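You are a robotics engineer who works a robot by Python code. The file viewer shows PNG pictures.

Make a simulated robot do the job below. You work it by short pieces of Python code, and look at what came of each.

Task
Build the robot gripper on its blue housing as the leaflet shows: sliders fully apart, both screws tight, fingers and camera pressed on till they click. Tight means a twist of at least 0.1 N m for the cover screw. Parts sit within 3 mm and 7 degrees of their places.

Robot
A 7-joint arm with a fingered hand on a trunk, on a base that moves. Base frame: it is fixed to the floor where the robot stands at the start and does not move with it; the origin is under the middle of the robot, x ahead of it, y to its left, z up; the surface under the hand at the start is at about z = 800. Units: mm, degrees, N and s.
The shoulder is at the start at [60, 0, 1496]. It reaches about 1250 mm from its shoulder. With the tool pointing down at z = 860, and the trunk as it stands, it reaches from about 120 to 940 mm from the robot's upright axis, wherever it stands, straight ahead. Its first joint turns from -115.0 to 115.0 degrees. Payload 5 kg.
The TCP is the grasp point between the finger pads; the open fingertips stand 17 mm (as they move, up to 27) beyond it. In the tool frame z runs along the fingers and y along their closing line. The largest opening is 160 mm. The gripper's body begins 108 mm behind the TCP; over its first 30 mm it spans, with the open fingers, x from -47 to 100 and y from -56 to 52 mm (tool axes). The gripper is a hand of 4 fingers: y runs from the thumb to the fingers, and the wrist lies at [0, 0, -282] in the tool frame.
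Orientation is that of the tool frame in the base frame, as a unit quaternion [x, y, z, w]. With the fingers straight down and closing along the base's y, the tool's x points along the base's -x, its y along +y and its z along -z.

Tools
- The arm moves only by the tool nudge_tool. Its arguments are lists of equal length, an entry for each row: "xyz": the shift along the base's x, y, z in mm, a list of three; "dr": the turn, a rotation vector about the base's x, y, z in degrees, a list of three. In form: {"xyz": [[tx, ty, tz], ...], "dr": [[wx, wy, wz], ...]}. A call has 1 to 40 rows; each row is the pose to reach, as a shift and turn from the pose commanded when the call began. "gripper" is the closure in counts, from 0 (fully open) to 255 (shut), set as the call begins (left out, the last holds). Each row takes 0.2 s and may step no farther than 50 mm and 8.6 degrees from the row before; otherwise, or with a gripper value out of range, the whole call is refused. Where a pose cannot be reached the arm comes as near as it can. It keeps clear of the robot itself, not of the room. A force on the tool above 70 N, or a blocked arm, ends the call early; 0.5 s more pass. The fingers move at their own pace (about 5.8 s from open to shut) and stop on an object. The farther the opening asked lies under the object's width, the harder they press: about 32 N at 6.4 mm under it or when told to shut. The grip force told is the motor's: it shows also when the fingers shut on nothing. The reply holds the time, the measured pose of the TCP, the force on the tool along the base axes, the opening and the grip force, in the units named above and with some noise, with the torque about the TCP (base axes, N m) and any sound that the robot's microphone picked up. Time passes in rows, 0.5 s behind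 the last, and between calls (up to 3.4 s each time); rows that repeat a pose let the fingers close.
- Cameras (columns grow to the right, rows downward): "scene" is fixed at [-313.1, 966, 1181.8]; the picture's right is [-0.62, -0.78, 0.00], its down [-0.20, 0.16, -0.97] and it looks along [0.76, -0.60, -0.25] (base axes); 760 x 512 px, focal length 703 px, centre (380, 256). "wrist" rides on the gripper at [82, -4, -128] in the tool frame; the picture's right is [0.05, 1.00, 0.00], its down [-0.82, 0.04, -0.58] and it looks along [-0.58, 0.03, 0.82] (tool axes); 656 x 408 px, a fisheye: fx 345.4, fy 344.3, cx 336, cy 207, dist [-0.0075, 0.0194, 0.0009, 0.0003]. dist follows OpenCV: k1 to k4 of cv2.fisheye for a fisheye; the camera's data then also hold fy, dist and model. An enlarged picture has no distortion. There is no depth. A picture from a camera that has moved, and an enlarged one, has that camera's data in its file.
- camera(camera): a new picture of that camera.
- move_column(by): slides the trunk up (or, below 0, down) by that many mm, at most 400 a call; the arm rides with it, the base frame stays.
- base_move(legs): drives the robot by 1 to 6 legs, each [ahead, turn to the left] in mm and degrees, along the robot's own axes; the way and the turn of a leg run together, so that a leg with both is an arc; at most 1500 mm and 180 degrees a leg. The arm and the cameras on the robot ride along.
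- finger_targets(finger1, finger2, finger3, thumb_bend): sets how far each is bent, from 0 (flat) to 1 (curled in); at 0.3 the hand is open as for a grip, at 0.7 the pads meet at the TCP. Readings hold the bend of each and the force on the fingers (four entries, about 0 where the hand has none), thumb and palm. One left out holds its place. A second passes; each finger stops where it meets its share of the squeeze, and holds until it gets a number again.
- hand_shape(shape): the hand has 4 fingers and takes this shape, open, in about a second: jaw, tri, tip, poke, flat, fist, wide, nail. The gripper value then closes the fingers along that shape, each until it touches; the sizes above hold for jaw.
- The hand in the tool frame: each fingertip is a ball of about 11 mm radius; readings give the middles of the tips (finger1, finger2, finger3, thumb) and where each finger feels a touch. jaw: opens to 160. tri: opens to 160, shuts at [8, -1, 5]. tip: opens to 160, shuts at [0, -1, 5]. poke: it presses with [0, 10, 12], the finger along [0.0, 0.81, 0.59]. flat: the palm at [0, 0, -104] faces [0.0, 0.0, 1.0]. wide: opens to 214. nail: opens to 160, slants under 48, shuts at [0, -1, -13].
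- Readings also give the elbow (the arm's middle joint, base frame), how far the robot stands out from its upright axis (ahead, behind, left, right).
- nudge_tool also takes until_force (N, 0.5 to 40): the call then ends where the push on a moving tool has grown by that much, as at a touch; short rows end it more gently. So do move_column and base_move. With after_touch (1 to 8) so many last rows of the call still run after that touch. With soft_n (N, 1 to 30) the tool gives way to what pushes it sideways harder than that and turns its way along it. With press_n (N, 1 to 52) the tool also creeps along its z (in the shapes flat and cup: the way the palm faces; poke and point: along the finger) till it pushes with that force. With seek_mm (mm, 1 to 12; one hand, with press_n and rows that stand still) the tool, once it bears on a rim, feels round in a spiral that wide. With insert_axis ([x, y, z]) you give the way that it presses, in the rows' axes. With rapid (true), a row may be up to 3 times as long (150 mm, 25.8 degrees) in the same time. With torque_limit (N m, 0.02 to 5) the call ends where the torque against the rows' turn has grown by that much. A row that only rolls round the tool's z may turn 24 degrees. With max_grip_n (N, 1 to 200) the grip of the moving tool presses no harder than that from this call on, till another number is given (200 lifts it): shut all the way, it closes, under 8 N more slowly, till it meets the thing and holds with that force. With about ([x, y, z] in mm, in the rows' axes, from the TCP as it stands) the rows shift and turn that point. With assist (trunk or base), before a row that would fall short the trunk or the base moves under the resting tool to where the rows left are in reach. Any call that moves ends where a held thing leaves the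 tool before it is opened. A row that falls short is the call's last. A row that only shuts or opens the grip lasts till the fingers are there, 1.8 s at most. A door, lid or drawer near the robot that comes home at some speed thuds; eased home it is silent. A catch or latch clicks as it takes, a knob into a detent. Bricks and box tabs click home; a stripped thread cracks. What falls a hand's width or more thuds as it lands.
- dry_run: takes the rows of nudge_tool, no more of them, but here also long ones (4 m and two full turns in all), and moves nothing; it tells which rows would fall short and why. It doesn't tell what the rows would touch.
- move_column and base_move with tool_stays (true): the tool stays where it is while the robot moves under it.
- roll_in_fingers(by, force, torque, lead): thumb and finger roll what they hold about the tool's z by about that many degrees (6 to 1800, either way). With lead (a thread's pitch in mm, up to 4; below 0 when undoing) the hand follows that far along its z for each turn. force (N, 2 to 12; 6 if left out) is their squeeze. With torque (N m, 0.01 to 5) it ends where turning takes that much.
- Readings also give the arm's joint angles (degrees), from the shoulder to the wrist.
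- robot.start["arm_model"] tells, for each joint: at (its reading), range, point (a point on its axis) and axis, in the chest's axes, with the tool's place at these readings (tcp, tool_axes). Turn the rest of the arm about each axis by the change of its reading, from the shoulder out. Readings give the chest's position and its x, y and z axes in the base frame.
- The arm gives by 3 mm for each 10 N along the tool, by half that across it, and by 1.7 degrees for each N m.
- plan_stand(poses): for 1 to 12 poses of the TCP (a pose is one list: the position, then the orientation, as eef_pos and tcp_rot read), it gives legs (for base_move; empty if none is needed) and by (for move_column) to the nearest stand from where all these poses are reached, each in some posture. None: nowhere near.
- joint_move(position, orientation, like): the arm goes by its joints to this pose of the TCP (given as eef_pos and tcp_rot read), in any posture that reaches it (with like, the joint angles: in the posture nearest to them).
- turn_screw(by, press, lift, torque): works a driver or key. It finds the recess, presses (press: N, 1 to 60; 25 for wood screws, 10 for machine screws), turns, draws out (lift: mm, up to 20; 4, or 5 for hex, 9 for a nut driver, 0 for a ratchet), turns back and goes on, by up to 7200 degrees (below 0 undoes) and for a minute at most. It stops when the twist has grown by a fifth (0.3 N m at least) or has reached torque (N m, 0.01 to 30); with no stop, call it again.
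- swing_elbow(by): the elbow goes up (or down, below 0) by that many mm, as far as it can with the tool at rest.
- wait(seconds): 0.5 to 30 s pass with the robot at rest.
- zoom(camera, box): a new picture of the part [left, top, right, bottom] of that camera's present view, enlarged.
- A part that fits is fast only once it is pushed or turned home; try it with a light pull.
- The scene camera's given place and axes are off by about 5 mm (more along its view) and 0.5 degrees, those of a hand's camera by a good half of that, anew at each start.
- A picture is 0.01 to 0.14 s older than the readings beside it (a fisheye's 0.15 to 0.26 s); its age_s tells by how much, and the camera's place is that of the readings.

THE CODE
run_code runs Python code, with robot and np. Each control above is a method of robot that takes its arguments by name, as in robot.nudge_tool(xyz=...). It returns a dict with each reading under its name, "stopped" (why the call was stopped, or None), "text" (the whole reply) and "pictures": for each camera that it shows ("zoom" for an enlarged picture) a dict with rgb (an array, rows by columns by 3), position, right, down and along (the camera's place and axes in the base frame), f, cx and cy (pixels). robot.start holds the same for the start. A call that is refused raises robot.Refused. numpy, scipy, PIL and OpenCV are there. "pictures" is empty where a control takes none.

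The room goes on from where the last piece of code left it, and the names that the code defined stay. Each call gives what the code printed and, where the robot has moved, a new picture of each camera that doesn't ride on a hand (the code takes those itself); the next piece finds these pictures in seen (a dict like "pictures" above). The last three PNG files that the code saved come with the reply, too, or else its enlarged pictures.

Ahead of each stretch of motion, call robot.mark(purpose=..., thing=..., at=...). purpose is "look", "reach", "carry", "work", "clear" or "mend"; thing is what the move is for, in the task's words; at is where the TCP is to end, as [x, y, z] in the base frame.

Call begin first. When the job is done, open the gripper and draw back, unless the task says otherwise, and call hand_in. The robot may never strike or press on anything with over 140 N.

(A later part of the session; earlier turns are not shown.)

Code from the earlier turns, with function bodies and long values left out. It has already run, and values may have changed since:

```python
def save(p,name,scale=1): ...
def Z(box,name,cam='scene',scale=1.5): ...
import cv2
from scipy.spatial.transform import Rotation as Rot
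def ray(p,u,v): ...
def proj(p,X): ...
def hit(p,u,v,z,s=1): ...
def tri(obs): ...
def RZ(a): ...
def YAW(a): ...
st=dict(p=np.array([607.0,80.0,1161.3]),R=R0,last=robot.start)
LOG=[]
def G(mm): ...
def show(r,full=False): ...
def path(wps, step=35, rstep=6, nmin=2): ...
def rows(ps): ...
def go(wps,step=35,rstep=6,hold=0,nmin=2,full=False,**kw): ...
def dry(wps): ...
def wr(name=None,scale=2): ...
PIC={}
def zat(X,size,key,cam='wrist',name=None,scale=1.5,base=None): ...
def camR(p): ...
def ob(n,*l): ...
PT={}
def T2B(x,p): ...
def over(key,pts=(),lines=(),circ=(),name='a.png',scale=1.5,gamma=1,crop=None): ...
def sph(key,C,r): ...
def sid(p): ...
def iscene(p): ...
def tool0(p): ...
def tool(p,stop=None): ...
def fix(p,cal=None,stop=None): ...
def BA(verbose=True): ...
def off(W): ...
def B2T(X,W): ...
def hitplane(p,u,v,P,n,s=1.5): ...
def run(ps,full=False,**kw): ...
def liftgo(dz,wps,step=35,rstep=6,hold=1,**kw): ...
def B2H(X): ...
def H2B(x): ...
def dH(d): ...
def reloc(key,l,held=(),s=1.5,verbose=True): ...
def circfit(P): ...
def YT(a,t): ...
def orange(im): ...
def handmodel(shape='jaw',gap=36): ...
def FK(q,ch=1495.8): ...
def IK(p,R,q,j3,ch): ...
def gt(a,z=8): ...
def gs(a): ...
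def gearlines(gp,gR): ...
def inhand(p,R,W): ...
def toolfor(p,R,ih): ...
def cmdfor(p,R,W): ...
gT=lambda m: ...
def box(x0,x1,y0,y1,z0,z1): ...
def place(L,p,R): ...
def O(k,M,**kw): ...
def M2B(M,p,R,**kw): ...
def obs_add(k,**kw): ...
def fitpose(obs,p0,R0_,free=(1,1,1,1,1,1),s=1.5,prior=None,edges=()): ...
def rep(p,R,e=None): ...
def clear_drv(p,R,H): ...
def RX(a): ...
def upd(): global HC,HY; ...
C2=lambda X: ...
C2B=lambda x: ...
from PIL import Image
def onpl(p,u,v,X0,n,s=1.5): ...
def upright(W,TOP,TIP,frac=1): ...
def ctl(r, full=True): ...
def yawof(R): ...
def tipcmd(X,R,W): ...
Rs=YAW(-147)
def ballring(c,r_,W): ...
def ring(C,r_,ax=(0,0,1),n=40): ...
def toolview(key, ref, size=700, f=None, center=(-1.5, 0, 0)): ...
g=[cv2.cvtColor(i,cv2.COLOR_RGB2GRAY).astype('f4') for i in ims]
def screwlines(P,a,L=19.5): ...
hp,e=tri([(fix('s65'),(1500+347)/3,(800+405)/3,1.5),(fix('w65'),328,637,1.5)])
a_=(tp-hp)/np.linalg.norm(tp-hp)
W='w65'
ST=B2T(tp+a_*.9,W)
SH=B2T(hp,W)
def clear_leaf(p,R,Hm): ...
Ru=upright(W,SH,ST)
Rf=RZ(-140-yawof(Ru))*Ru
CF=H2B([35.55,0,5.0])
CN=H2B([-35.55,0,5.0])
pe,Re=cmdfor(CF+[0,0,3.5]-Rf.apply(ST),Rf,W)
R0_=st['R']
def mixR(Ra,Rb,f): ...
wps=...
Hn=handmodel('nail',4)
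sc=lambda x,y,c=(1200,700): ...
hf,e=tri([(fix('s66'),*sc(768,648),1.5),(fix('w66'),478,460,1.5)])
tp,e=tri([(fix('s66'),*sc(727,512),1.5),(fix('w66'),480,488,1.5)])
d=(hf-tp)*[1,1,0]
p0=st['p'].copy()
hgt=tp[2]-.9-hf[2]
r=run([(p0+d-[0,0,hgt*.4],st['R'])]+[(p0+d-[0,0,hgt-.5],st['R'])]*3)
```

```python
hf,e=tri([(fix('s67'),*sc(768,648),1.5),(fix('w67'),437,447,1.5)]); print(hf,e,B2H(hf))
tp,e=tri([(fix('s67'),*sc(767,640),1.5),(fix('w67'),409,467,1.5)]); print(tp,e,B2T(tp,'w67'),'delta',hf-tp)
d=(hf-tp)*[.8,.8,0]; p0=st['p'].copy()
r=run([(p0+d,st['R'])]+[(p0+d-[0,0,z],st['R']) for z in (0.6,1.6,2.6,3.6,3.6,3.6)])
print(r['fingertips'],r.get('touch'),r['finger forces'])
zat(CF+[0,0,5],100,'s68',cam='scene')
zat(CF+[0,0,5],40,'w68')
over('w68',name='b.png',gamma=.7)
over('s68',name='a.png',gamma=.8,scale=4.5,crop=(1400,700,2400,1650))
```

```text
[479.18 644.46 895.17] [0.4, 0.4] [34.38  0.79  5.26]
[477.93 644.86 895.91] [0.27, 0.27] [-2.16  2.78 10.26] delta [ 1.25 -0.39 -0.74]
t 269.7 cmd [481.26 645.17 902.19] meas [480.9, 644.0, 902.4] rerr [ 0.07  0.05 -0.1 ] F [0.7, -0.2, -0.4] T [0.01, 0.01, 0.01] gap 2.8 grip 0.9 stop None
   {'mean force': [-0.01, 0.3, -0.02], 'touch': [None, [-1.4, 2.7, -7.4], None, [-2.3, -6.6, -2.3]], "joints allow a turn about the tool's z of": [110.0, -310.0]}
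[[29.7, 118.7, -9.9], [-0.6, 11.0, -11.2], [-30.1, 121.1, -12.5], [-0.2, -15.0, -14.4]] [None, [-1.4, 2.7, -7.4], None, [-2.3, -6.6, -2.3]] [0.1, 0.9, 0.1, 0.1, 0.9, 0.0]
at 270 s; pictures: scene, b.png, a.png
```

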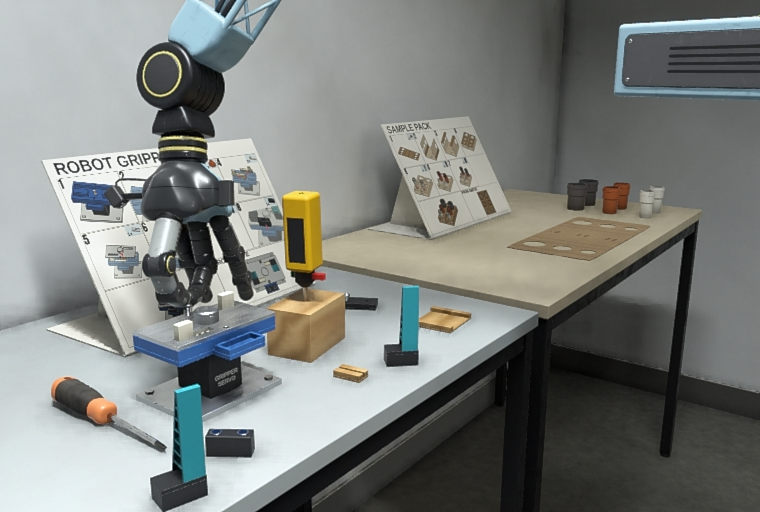

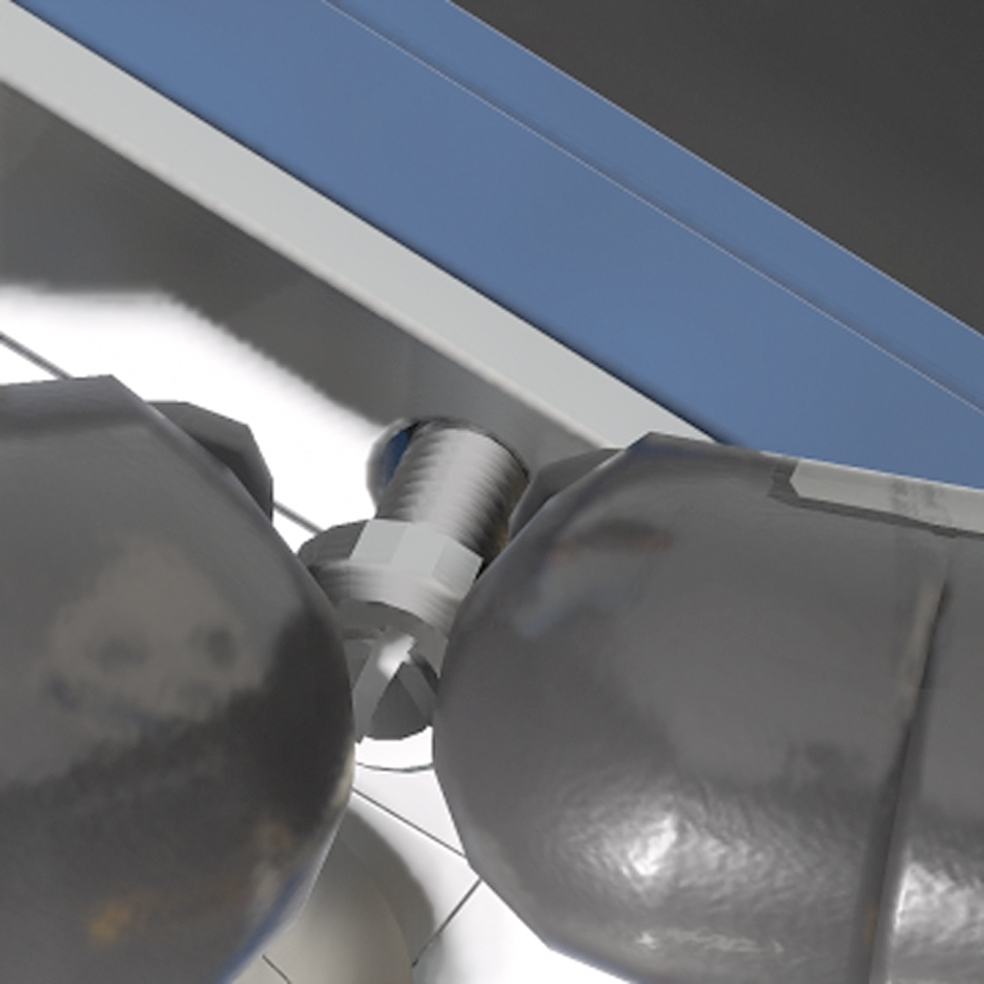

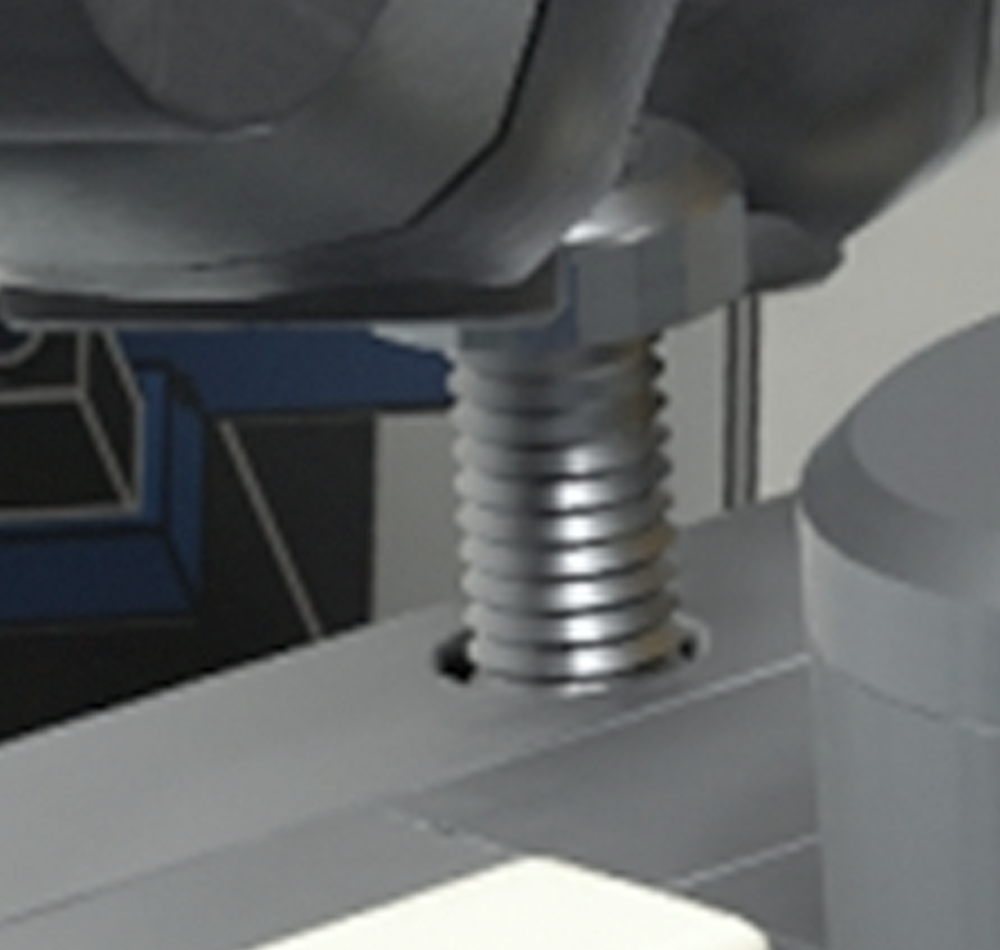

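```python
p0=st['p'].copy(); d=np.array([-0.15,0.2,0])
r=run([(p0+d-[0,0,z],st['R']) for z in (1.0,1.8)])
robot.mark(purpose='clear',thing='first screw',at=[482,646,930])
p0=st['p'].copy()
r=run([(p0+[0,0,z],st['R']) for z in (0,0.3,1.5,4,9,16,24)],gripper=G(24))
zat(CF+[0,0,5],100,'s69',cam='scene')
zat(CF+[0,0,5],40,'w69')
over('w69',name='b.png',gamma=.7)
over('s69',name='a.png',gamma=.8,scale=4.5,crop=(1400,700,2400,1650))
```

```text
t 270.4 cmd [481.11 645.37 900.39] meas [480.3, 644.4, 900.5] rerr [ 0.07  0.05 -0.1 ] F [-0.5, -0.4, 0.1] T [-0.03, -0.01, 0.01] gap 2.8 grip 0.9 stop None
   {'touch': [None, [-0.8, 2.6, -7.2], None, [-2.7, -6.0, -1.7]], "joints allow a turn about the tool's z of": [110.0, -310.0]}
t 273.3 cmd [481.11 645.37 924.39] meas [480.6, 644.3, 924.7] rerr [ 0.07  0.05 -0.1 ] F [-0.2, -0.1, 0.4] T [-0.02, 0.04, 0.02] gap 24.0 grip 0.2 stop None
   {"joints allow a turn about the tool's z of": [110.0, -310.0]}
at 273 s; pictures: scene, b.png, a.png
```

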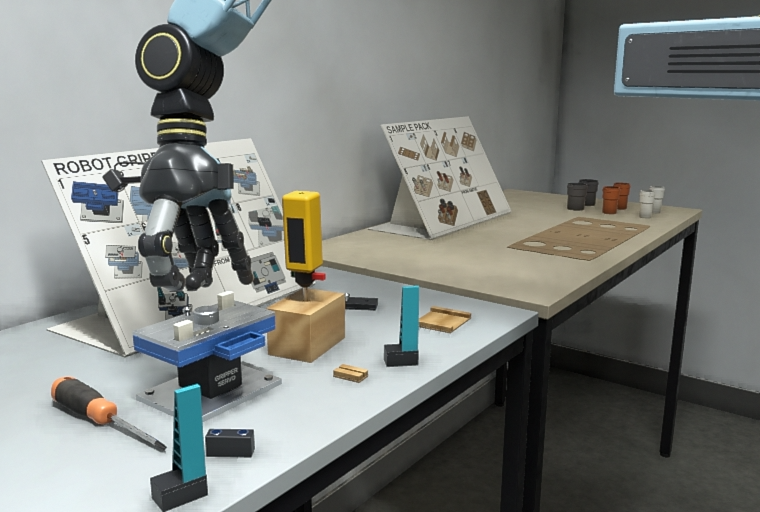

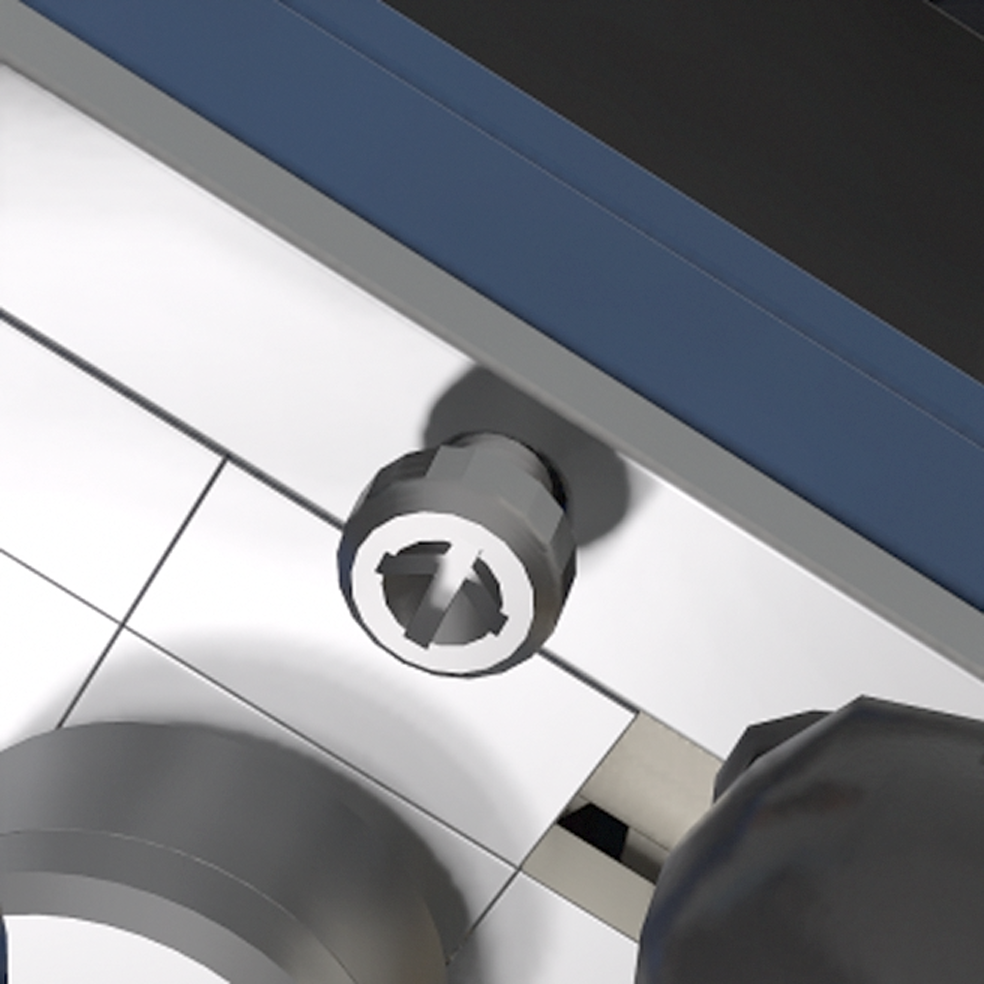

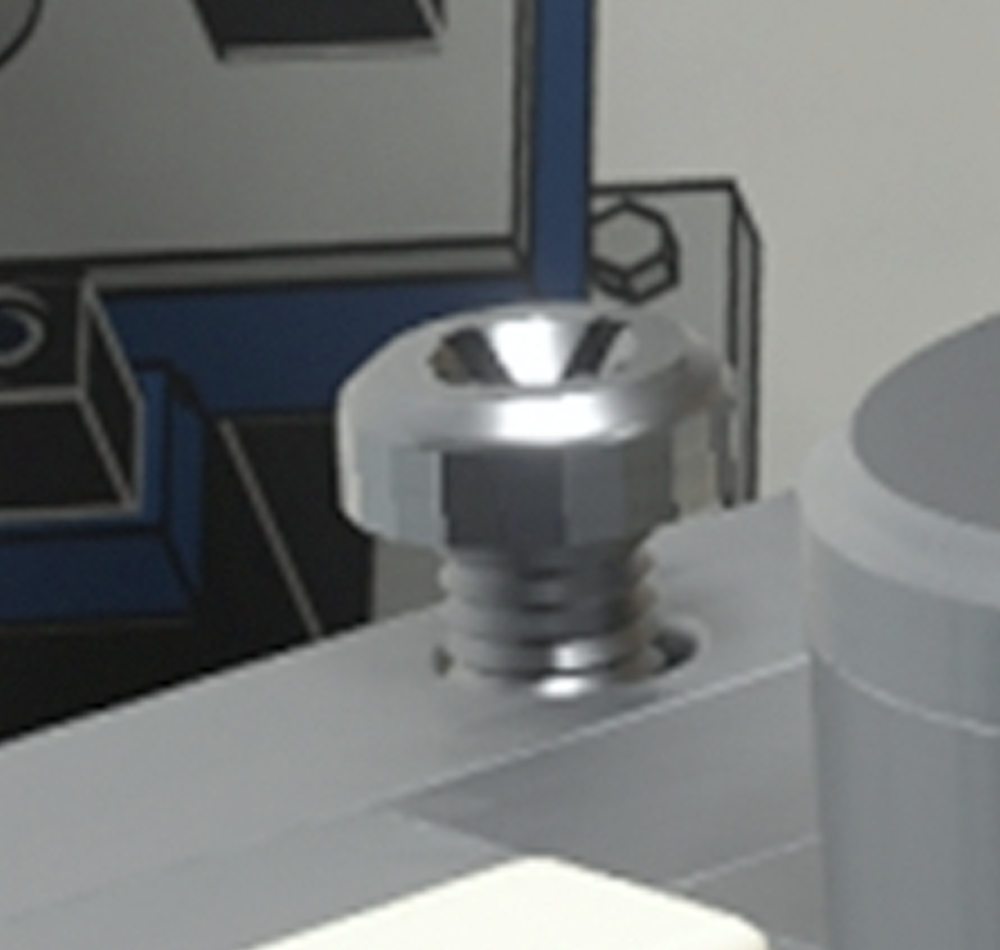

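```python
sf,e=tri([(fix('s69'),*sc(535,352,(1400,700)),1.5),(fix('w69'),443,594,1.5)]); print('far screw top',sf,e,B2H(sf))
W='w69'; S2=PT['screw2']
pe=np.r_[S2[:2],828]-Rs.apply([0.2,-1.2,0])+[-0.2,0.2,-1]; Re=LOG[-12][1] if False else PIC['w60']['cR']; R0_=st['R']
wps=[([515,620,945],mixR(R0_,Re,.1)),([578,548,945],mixR(R0_,Re,.35)),([612,460,940],mixR(R0_,Re,.6)),([620,370,915],mixR(R0_,Re,.9)),(pe+[0,4,35],Re),(pe,Re)]
Hn=handmodel('nail',24)
print([(float(min(clear_drv(p,R,Hn))),clear_leaf(p,R,Hn)) for p,R in path(wps,36,5)],clear_leaf(pe-[0,0,16],Re,Hn))
robot.mark(purpose='reach',thing='second screw',at=[float(pe[0]),float(pe[1]),811])
r=go(wps,36,5,hold=3,gripper=G(18),max_grip_n=2.5)
zat(S2+[-6,-6,-3],80,'w70')
over('w70',name='b.png',gamma=.7)
```

```text
far screw top [480.36 643.09 904.15] [0.86, 0.86] [35.16 -0.84 14.24]
[(39.8, 83.8), (48.7, 73.9), (51.2, 63.1), (54.9, 52.2), (53.2, 46.6), (46.2, 46.4), (40.3, 46.3), (30.8, 51.8), (34.4, 58.4), (44.3, 64.4), (58.1, 67.5), (65.4, 70.6), (55.9, 63.1), (53.1, 58.8)] 52.8
t 276.8 cmd [612.06 305.71 827.  ] meas [614.2, 304.7, 826.6] rerr [ 0.03 -0.06  0.04] F [0.5, 0.3, 0.9] T [-0.01, 0.02, 0.03] gap 19.5 grip 0.1 stop None
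   {'mean force': [0.25, -0.26, -0.41], "joints allow a turn about the tool's z of": [140.0, -310.0]}
at 277 s; pictures: scene, b.png
```

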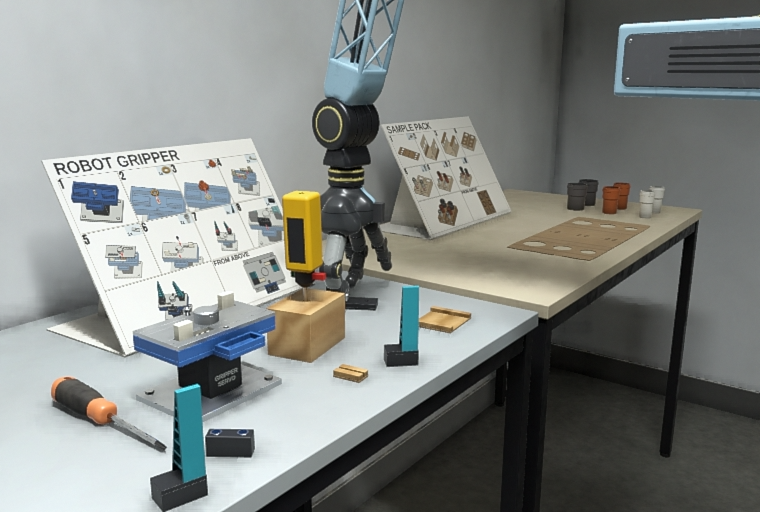

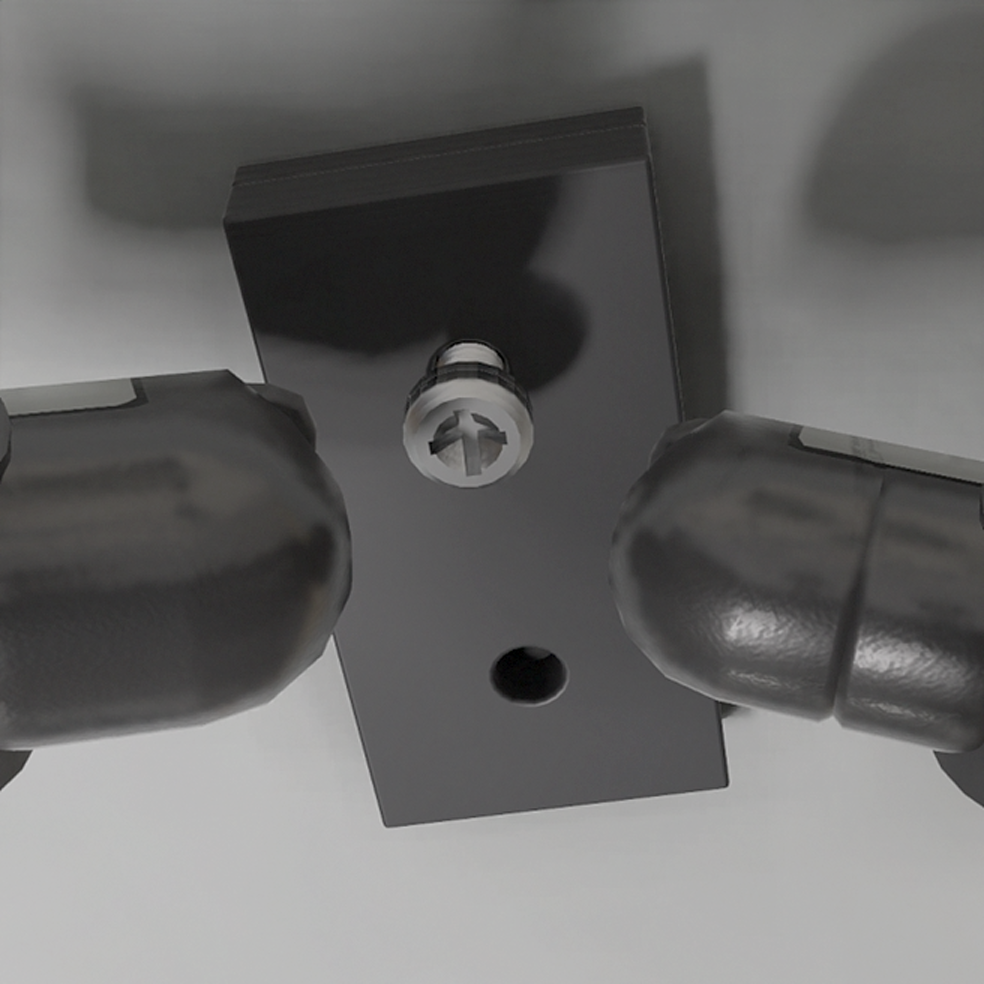

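```python
H1=np.r_[PT['screw1'][:2],812.3]
reloc('w70',[('screw2',468.5,444),('hold_a',385,827),('hold_b',728,786),(H1,529,676)])
PT['hold_c']=hit(fix('w70'),224,222,812.3,1.5); PT['hold_d']=hit(fix('w70'),649,160,812.3,1.5)
x=B2T(S2,'w70'); print(x)
p0=st['p'].copy(); d=st['R'].apply([x[0]-0.2,x[1]+1.2,0]); dz=x[2]+11.8
r=run([(p0+d*min(1,f*2)-[0,0,dz*f],st['R']) for f in (.25,.55,.8,.93,1,1,1)],gripper=G(15),until_force=2.5)
zat(S2+[-6,-6,-3],80,'w71')
over('w71',name='b.png',gamma=.6)
```

```text
reloc [ 0.16  1.66  0.24 -0.04  0.01  0.09] res [0.28 0.21 0.08 0.14] tool [613.4  305.87 827.53] cmd-tool [-1.33 -0.16 -0.53]
[-0.97 -1.52  4.1 ]
t 278.4 cmd [610.9  305.34 811.09] meas [610.5, 303.7, 812.0] rerr [-0.08 -0.1   0.04] F [-0.2, 0.2, 0.6] T [0.01, -0.01, 0.0] gap 15.5 grip 0.0 stop None
   {'mean force': [0.29, 0.01, 0.15], "joints allow a turn about the tool's z of": [140.0, -310.0]}
at 278 s; pictures: scene, b.png
```

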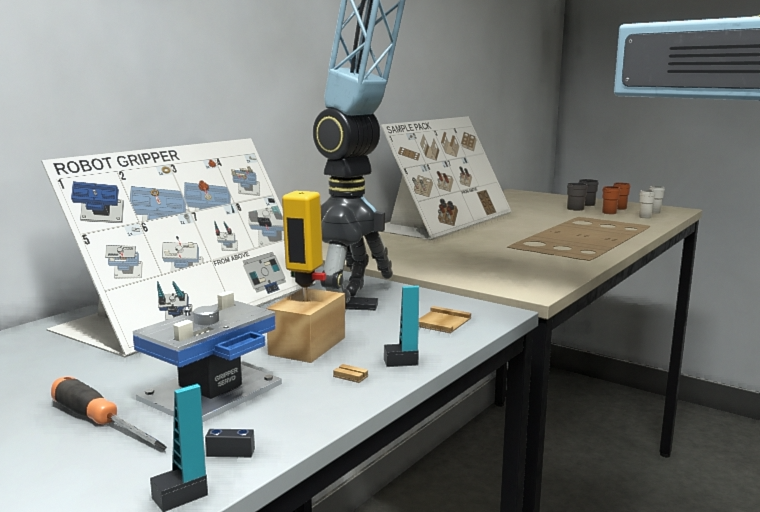

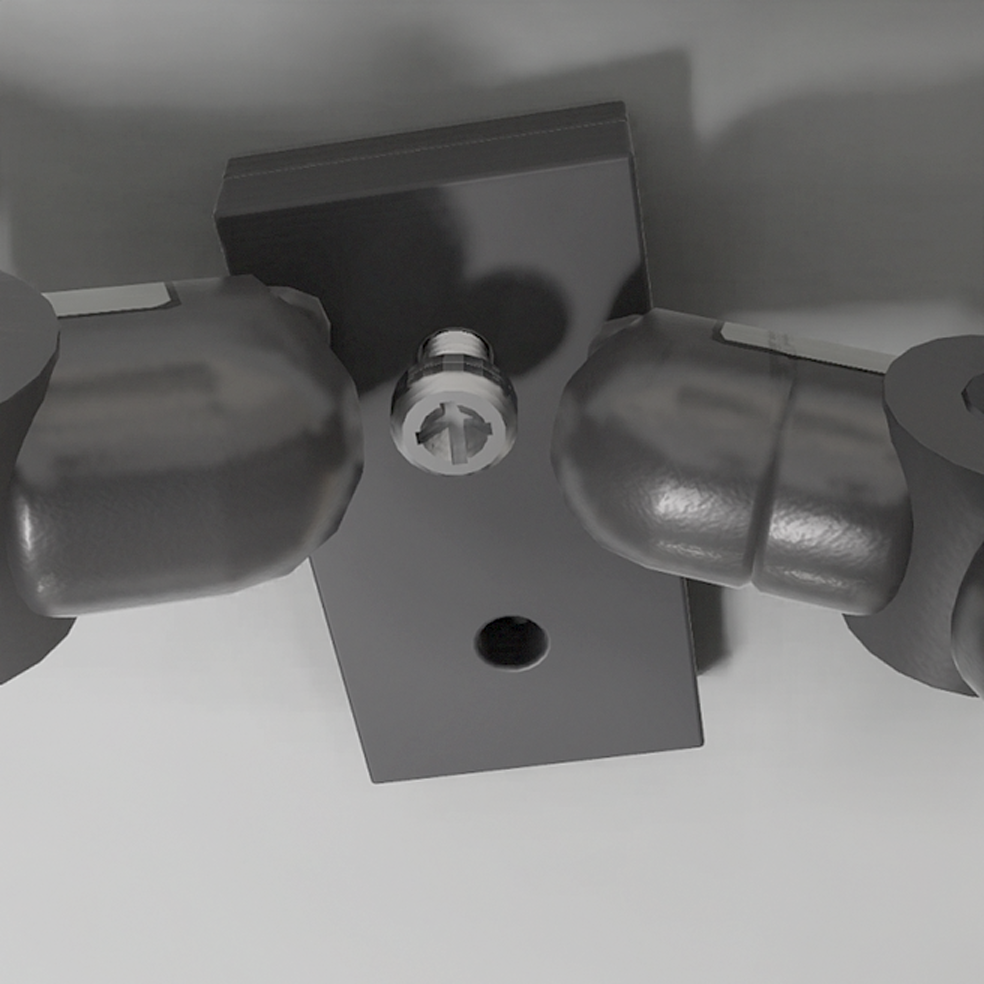

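```python
reloc('w71',[('screw2',453.5,433),('hold_a',373,783),('hold_b',703,745),(H1,512,643),('hold_c',216,216),('hold_d',633,154)])
x=B2T(hit(fix('w71'),453.5,433,823.4,1.5),'w71'); print(x, st['last']['fingertips'])
ims=[toolview(k,34,600,center=(0,0,-10)) for k in ('w60','w61','w71')]
Image.fromarray((255*(np.hstack(ims)/255.)**.6).astype('u1')).save('c.png')
```

```text
reloc [ 1.08  0.88  1.45 -0.04  0.01  0.08] res [0.15 0.15 0.12 0.13 0.17 0.1 ] tool [612.16 306.25 811.72] cmd-tool [-1.26 -0.91 -0.63]
[ -0.14  -0.36 -11.68] [[30.4, 125.5, -15.1], [0.4, 18.7, -12.0], [-30.2, 125.8, -15.5], [0.5, -21.5, -14.9]]
at 278 s; pictures: c.png
```

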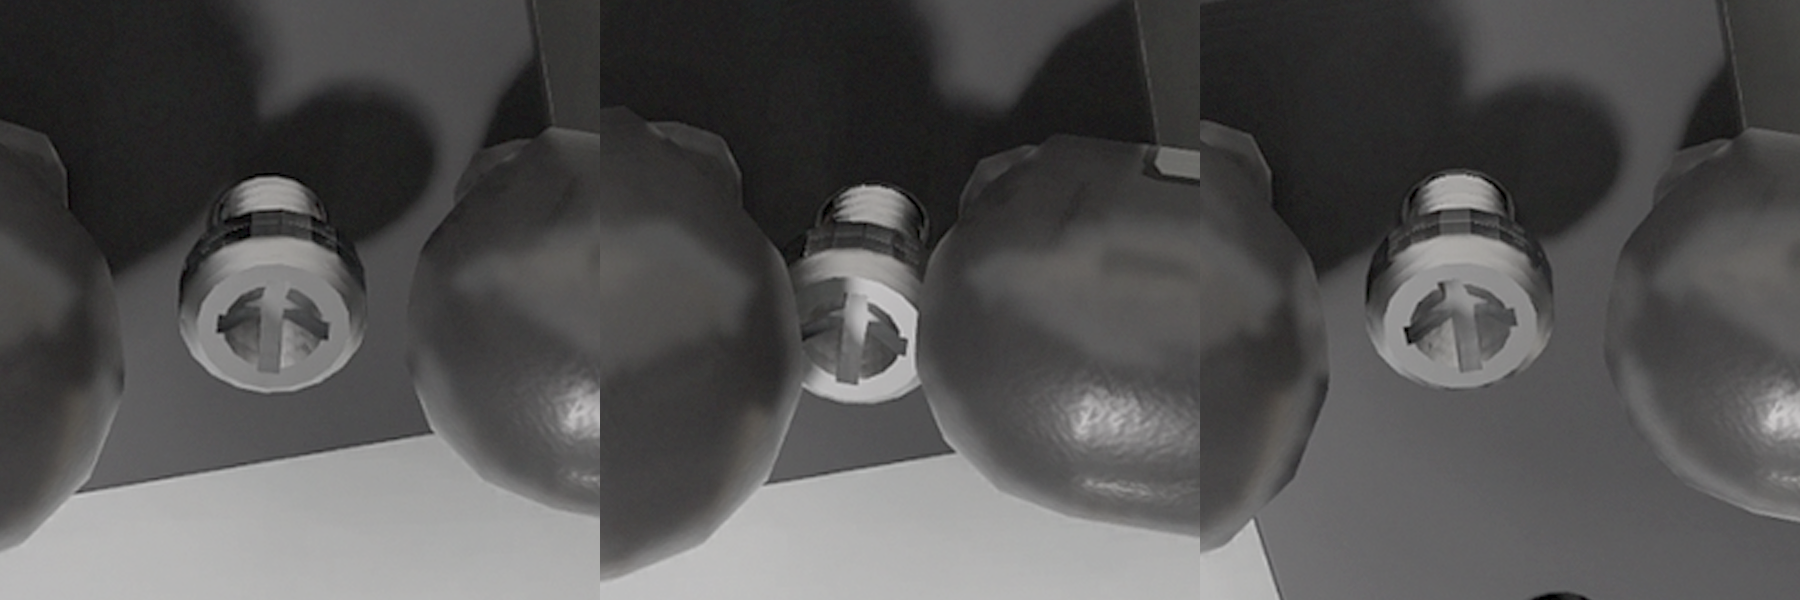

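```python
p0=st['p'].copy()
r=run([(p0,st['R'])]*4,gripper=G(5),max_grip_n=2)
print(r['fingertips'],r.get('touch'),r['finger forces'])
zat(S2+[-6,-6,-3],80,'w72')
ims=[toolview(k,34,600,center=(0,0,-10)) for k in ('w71','w72')]
Image.fromarray((255*(np.hstack(ims)/255.)**.6).astype('u1')).save('c.png')
```

```text
t 279.8 cmd [610.9  305.34 811.09] meas [610.4, 303.8, 811.9] rerr [ 0.03 -0.06  0.04] F [-0.7, -0.2, 0.0] T [0.03, 0.0, -0.01] gap 9.5 grip 2.0 stop None
   {'mean force': [-0.08, 0.16, 0.01], 'touch': [None, [-0.3, 5.1, -11.7], None, [1.8, -5.5, -12.3]], "joints allow a turn about the tool's z of": [140.0, -310.0]}
[[30.2, 116.1, -7.3], [-0.8, 14.3, -12.1], [-30.1, 119.1, -9.9], [-0.3, -17.7, -14.8]] [None, [-0.3, 5.1, -11.7], None, [1.8, -5.5, -12.3]] [0.0, 1.0, 0.1, 0.1, 0.9, 0.1]
at 280 s; pictures: scene, c.png
```

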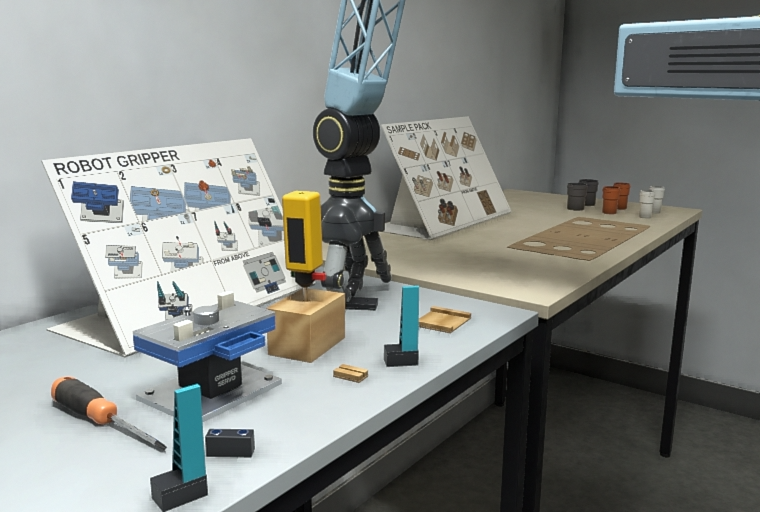

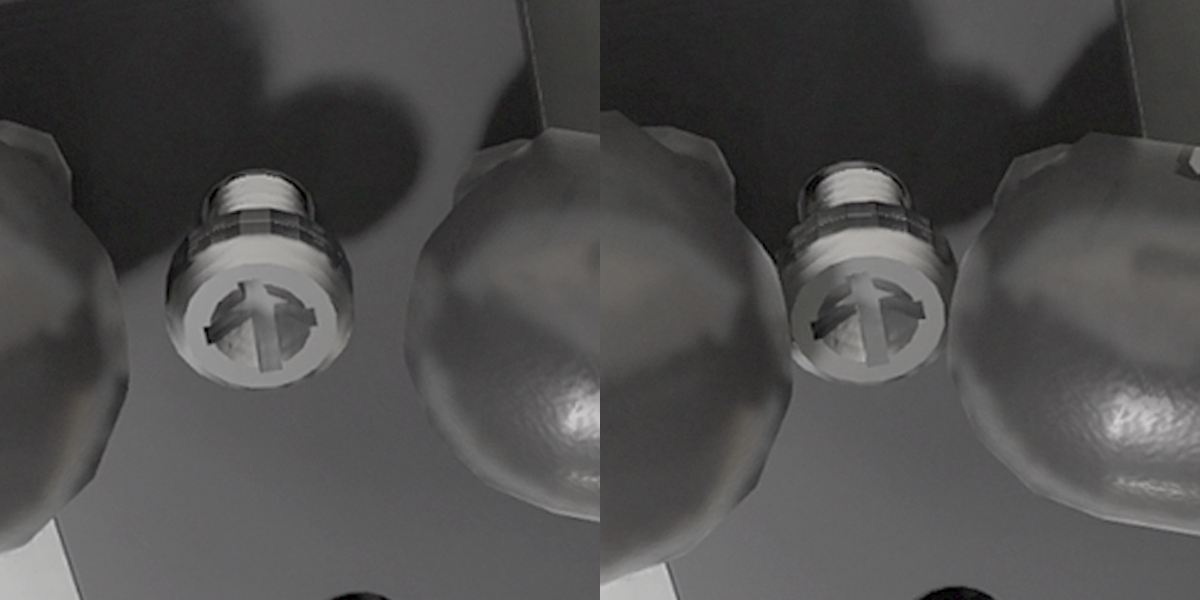

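```python
robot.mark(purpose='carry',thing='second screw to the near cover hole',at=[412,626,897])
p0=st['p'].copy()
r=run([(p0+[.15,.25,z],st['R']) for z in (1.5,3.5,5.5,7.5,9.5,9.5,9.5)])
print(r['fingertips'],r.get('touch'),r['finger forces'])
zat(S2+[-6,-6,-3],80,'w73')
zat(S2,110,'s73',cam='scene')
ims=[toolview(k,34,600,center=(0,0,-5)) for k in ('w72','w73')]
Image.fromarray((255*(np.hstack(ims)/255.)**.6).astype('u1')).save('c.png')
over('s73',name='a.png',gamma=.6,scale=4.5,crop=(1400,800,2400,1750))
```

```text
t 281.3 cmd [611.05 305.59 820.59] meas [610.2, 304.6, 819.7] rerr [-0.08 -0.1   0.04] F [0.4, -0.7, 0.5] T [-0.01, 0.0, 0.01] gap 9.0 grip 1.8 stop None
   {'mean force': [0.08, -0.03, -0.29], 'touch': [None, [-0.3, 6.0, -11.9], None, [0.7, -6.3, -11.2]], "joints allow a turn about the tool's z of": [140.0, -310.0]}
[[30.6, 115.7, -7.3], [-0.8, 14.3, -12.1], [-30.0, 119.6, -10.2], [0.1, -16.8, -13.8]] [None, [-0.3, 6.0, -11.9], None, [0.7, -6.3, -11.2]] [0.1, 1.2, 0.0, 0.0, 0.9, 0.0]
at 281 s; pictures: scene, c.png, a.png
```

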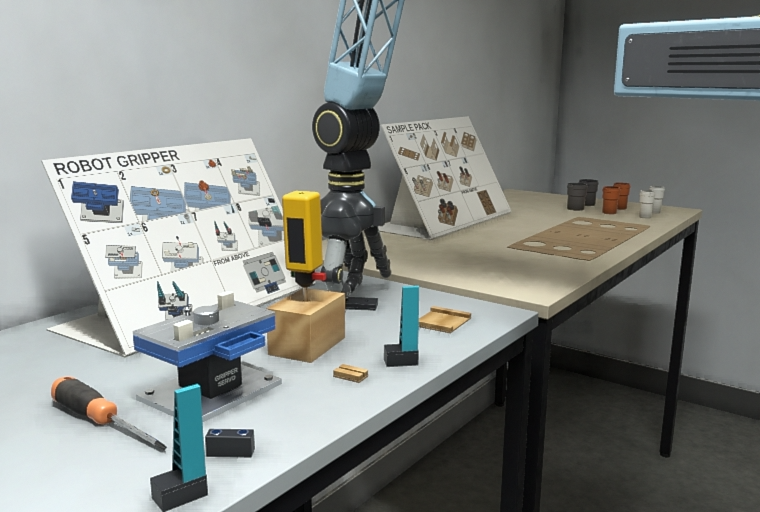

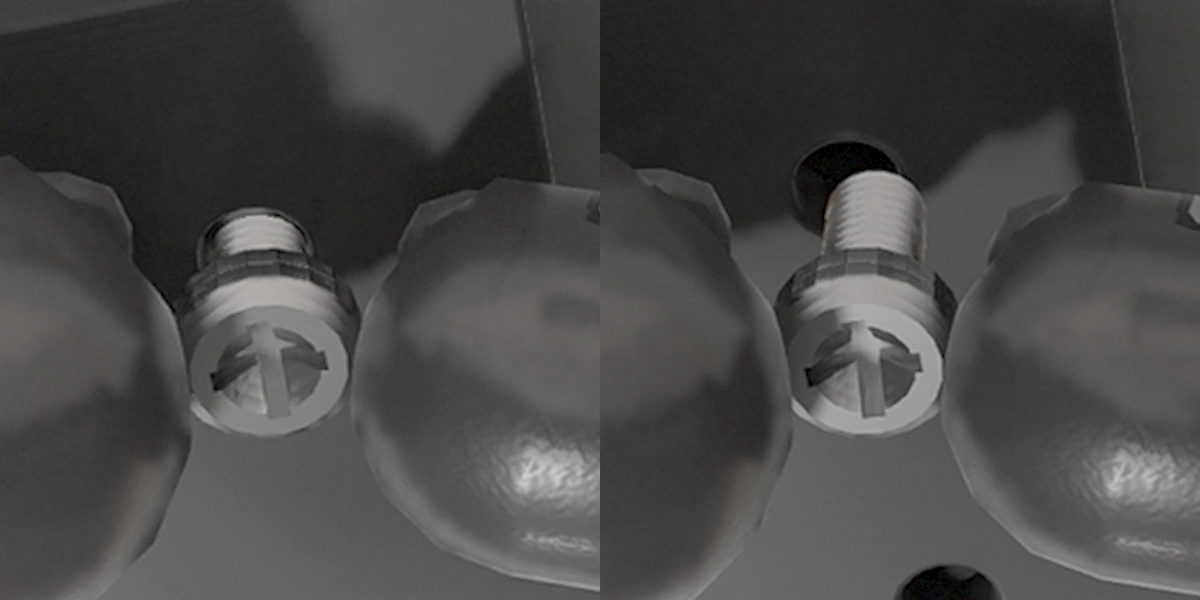

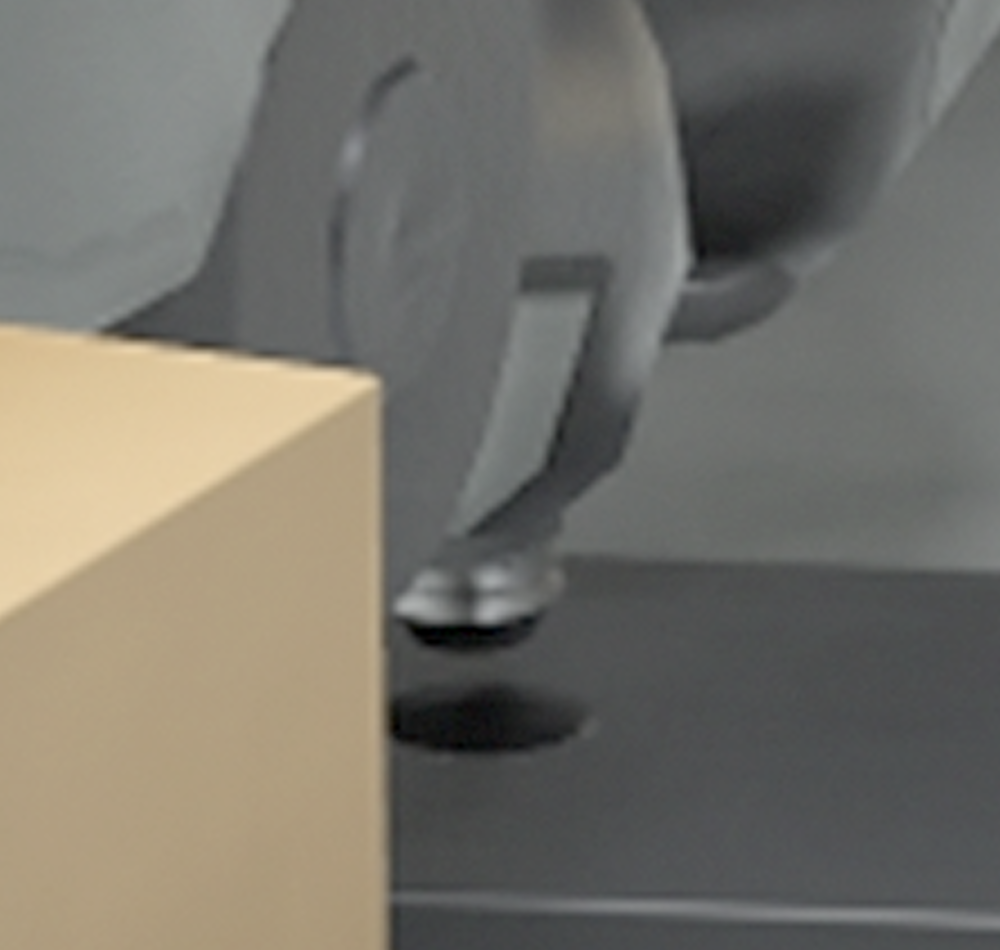

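```python
W='w73'; ST=np.array([0.9,1.7,6.4]); SH=np.array([0.2,-0.1,-11.7])
Ru=upright(W,SH,ST); Rf=RZ(-146-yawof(Ru))*Ru
pe,Re=cmdfor(CN+[-0.3,0,7]-Rf.apply(ST),Rf,W); pe=CN+[-0.3,0,7]-Rf.apply(ST)+[-1.2,0.2,-0.4]; p0=st['p'].copy(); R0_=st['R']
wps=[(p0+[2,3,40],mixR(R0_,Re,.05)),([620,375,925],mixR(R0_,Re,.5)),([610,460,940],mixR(R0_,Re,.7)),([572,555,942],mixR(R0_,Re,.9)),([510,620,942],Re),([440,632,940],Re),(pe+[0,0,22],Re),(pe,Re)]
Hn=handmodel('nail',9)
cl=[(float(min(clear_drv(p,R,Hn))),clear_leaf(p,R,Hn)) for p,R in path(wps,27,4)]; print(cl)
if np.min(cl)>12:
    r=liftgo([3],wps,step=27,rstep=4,hold=3)
    print(r['fingertips'],r.get('touch'),r['finger forces'])
    zat(CN+[0,0,5],100,'s74',cam='scene')
    zat(CN+[0,0,8],50,'w74')
    over('w74',name='b.png',gamma=.7)
    over('s74',name='a.png',gamma=.8,scale=4.5,crop=(1200,700,2200,1650))
```

```text
[(54.2, 61.3), (65.7, 69.0), (66.8, 68.1), (54.7, 66.8), (45.6, 65.5), (38.0, 63.4), (35.6, 60.0), (30.4, 56.7), (37.5, 53.9), (40.4, 55.4), (43.7, 56.9), (47.7, 58.5), (50.0, 61.7), (44.3, 72.1), (38.4, 82.5), (32.8, 92.9), (16.3, 111.5), (5.0, 132.8), (18.0, 154.0), (25.4, 174.0), (27.0, 173.4), (27.0, 170.0)]
at 281 s; pictures: none, as the robot has not moved
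```

```python
wps=[(p0+[2,3,40],mixR(R0_,Re,.05)),([620,375,925],mixR(R0_,Re,.5)),([610,460,940],mixR(R0_,Re,.7)),([572,560,942],mixR(R0_,Re,.9)),([510,642,942],Re),([450,650,940],Re),(pe+[0,0,22],Re),(pe,Re)]
cl=[(float(min(clear_drv(p,R,Hn))),clear_leaf(p,R,Hn)) for p,R in path(wps,10,4)]; print(np.min(cl,0))
if np.min(cl)>12:
    r=liftgo([3],wps,step=27,rstep=4,hold=3)
    print(r['fingertips'],r.get('touch'),r['finger forces'])
    zat(CN+[0,0,5],100,'s74',cam='scene')
    zat(CN+[0,0,8],50,'w74')
    over('w74',name='b.png',gamma=.7)
    over('s74',name='a.png',gamma=.8,scale=4.5,crop=(1200,700,2200,1650))
```

```text
[25.  53.8]
t 286.8 cmd [409.24 626.2  908.08] meas [408.2, 627.3, 908.2] rerr [-0.13  0.02 -0.29] F [-0.1, 0.3, -0.6] T [0.02, 0.03, 0.0] gap 9.0 grip 2.0 stop None
   {'mean force': [0.12, 0.16, -0.12], 'touch': [None, [-0.1, 5.6, -11.6], None, [0.3, -5.6, -11.0]], "joints allow a turn about the tool's z of": [100.0, -330.0]}
[[30.6, 115.7, -7.3], [-0.8, 14.3, -12.1], [-30.0, 119.6, -10.2], [0.1, -16.8, -13.8]] [None, [-0.1, 5.6, -11.6], None, [0.3, -5.6, -11.0]] [0.1, 1.2, 0.0, 0.0, 1.1, 0.0]
at 287 s; pictures: scene, b.png, a.png
```

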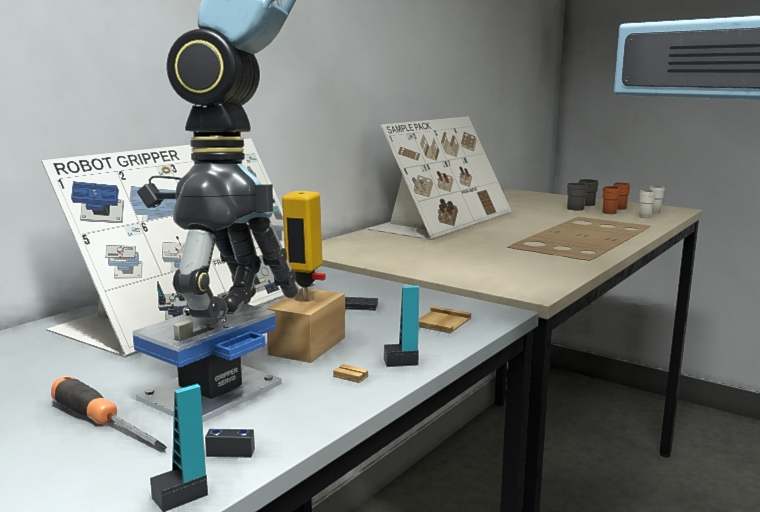

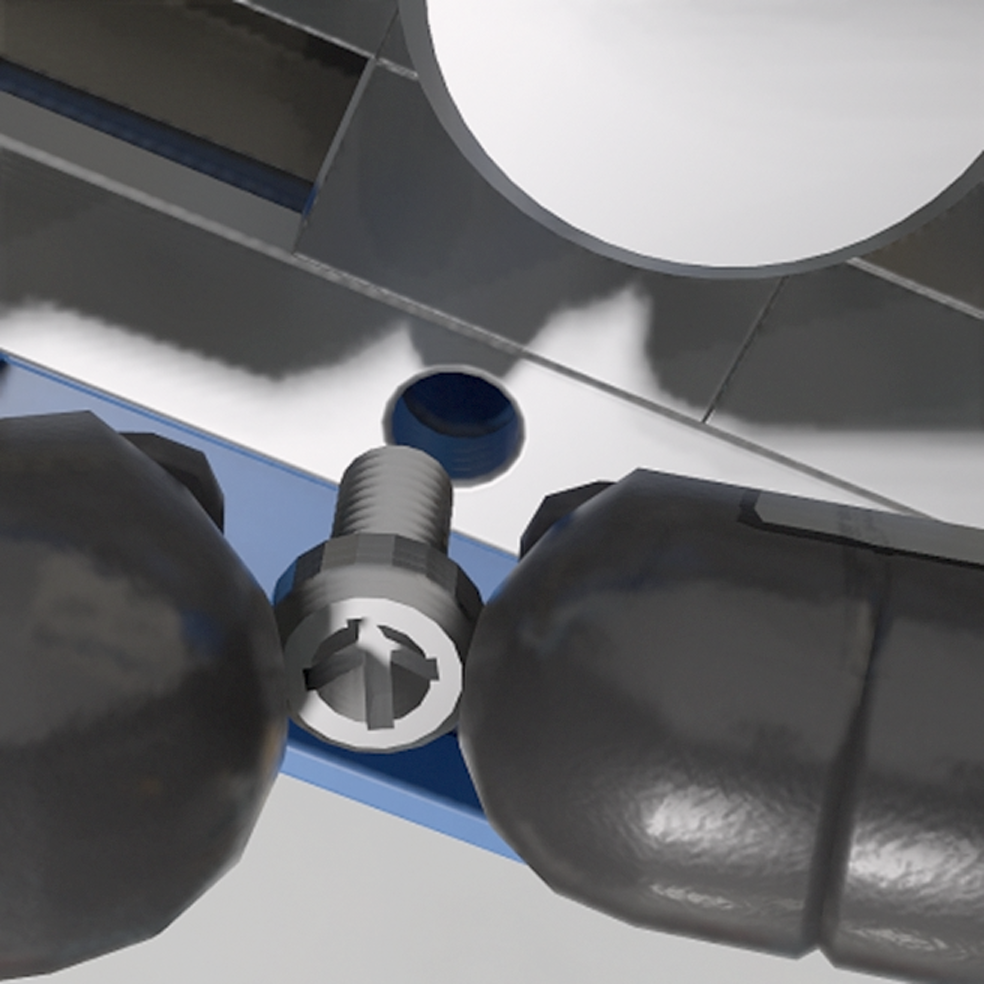

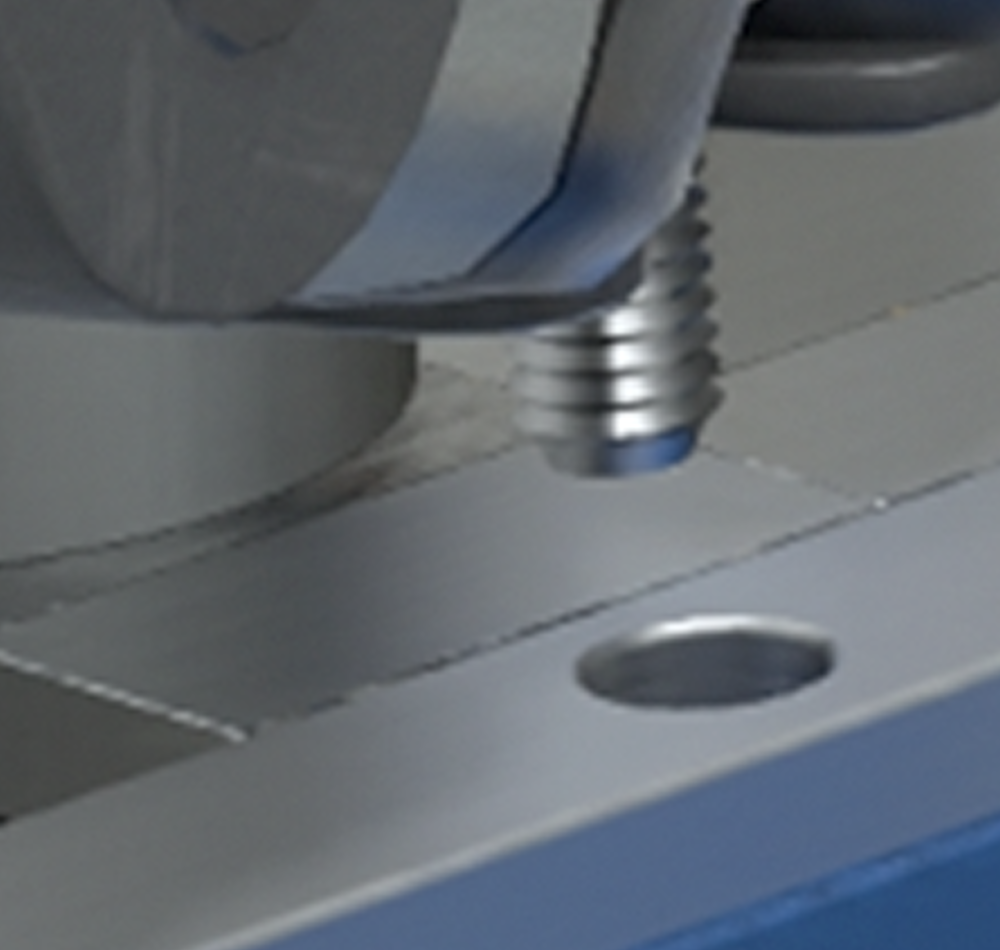

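```python
HN=hit(fix('s74'),*sc(706,661),894.9,1.5); print(B2H(HN))
reloc('w74',[(HN,454.5,427)])
tp,e=tri([(fix('s74'),*sc(617,405),1.5),(fix('w74'),397,492,1.5)]); print(tp,e,B2T(tp,'w74'),'delta',HN-tp)
d=(HN-tp)*[1,1,0]; p0=st['p'].copy(); hgt=tp[2]-.9-HN[2]; print(hgt)
r=run([(p0+d*.7-[0,0,hgt*.3],st['R']),(p0+d-[0,0,hgt*.6],st['R'])]+[(p0+d-[0,0,hgt-1.3],st['R'])]*3)
zat(CN+[0,0,5],100,'s75',cam='scene')
zat(CN+[0,0,8],50,'w75')
over('w75',name='b.png',gamma=.7)
over('s75',name='a.png',gamma=.8,scale=4.5,crop=(1200,700,2200,1650))
zat(CN+[0,0,8],130,'w75b',name='c.png')
```

```text
[-35.85   0.23   4.99]
reloc [ 0.16 -0.24 -0.01 -0.   -0.    0.  ] res [0.01] tool [410.53 628.27 908.09] cmd-tool [-1.3  -2.06 -0.01]
[411.11 628.12 903.38] [0.01, 0.01] [0.57 0.9  4.62] delta [ 0.41 -2.49 -8.48]
7.58320863248457
t 287.9 cmd [409.65 623.71 901.8 ] meas [409.7, 623.4, 902.0] rerr [-0.13  0.02 -0.29] F [0.5, 0.2, -0.5] T [-0.02, -0.01, 0.03] gap 9.0 grip 2.4 stop None
   {'mean force': [0.05, 0.01, -0.47], 'touch': [None, [-0.2, 4.9, -11.1], None, [0.6, -6.4, -10.0]], "joints allow a turn about the tool's z of": [100.0, -330.0]}
at 288 s; pictures: scene, b.png, a.png, c.png
```

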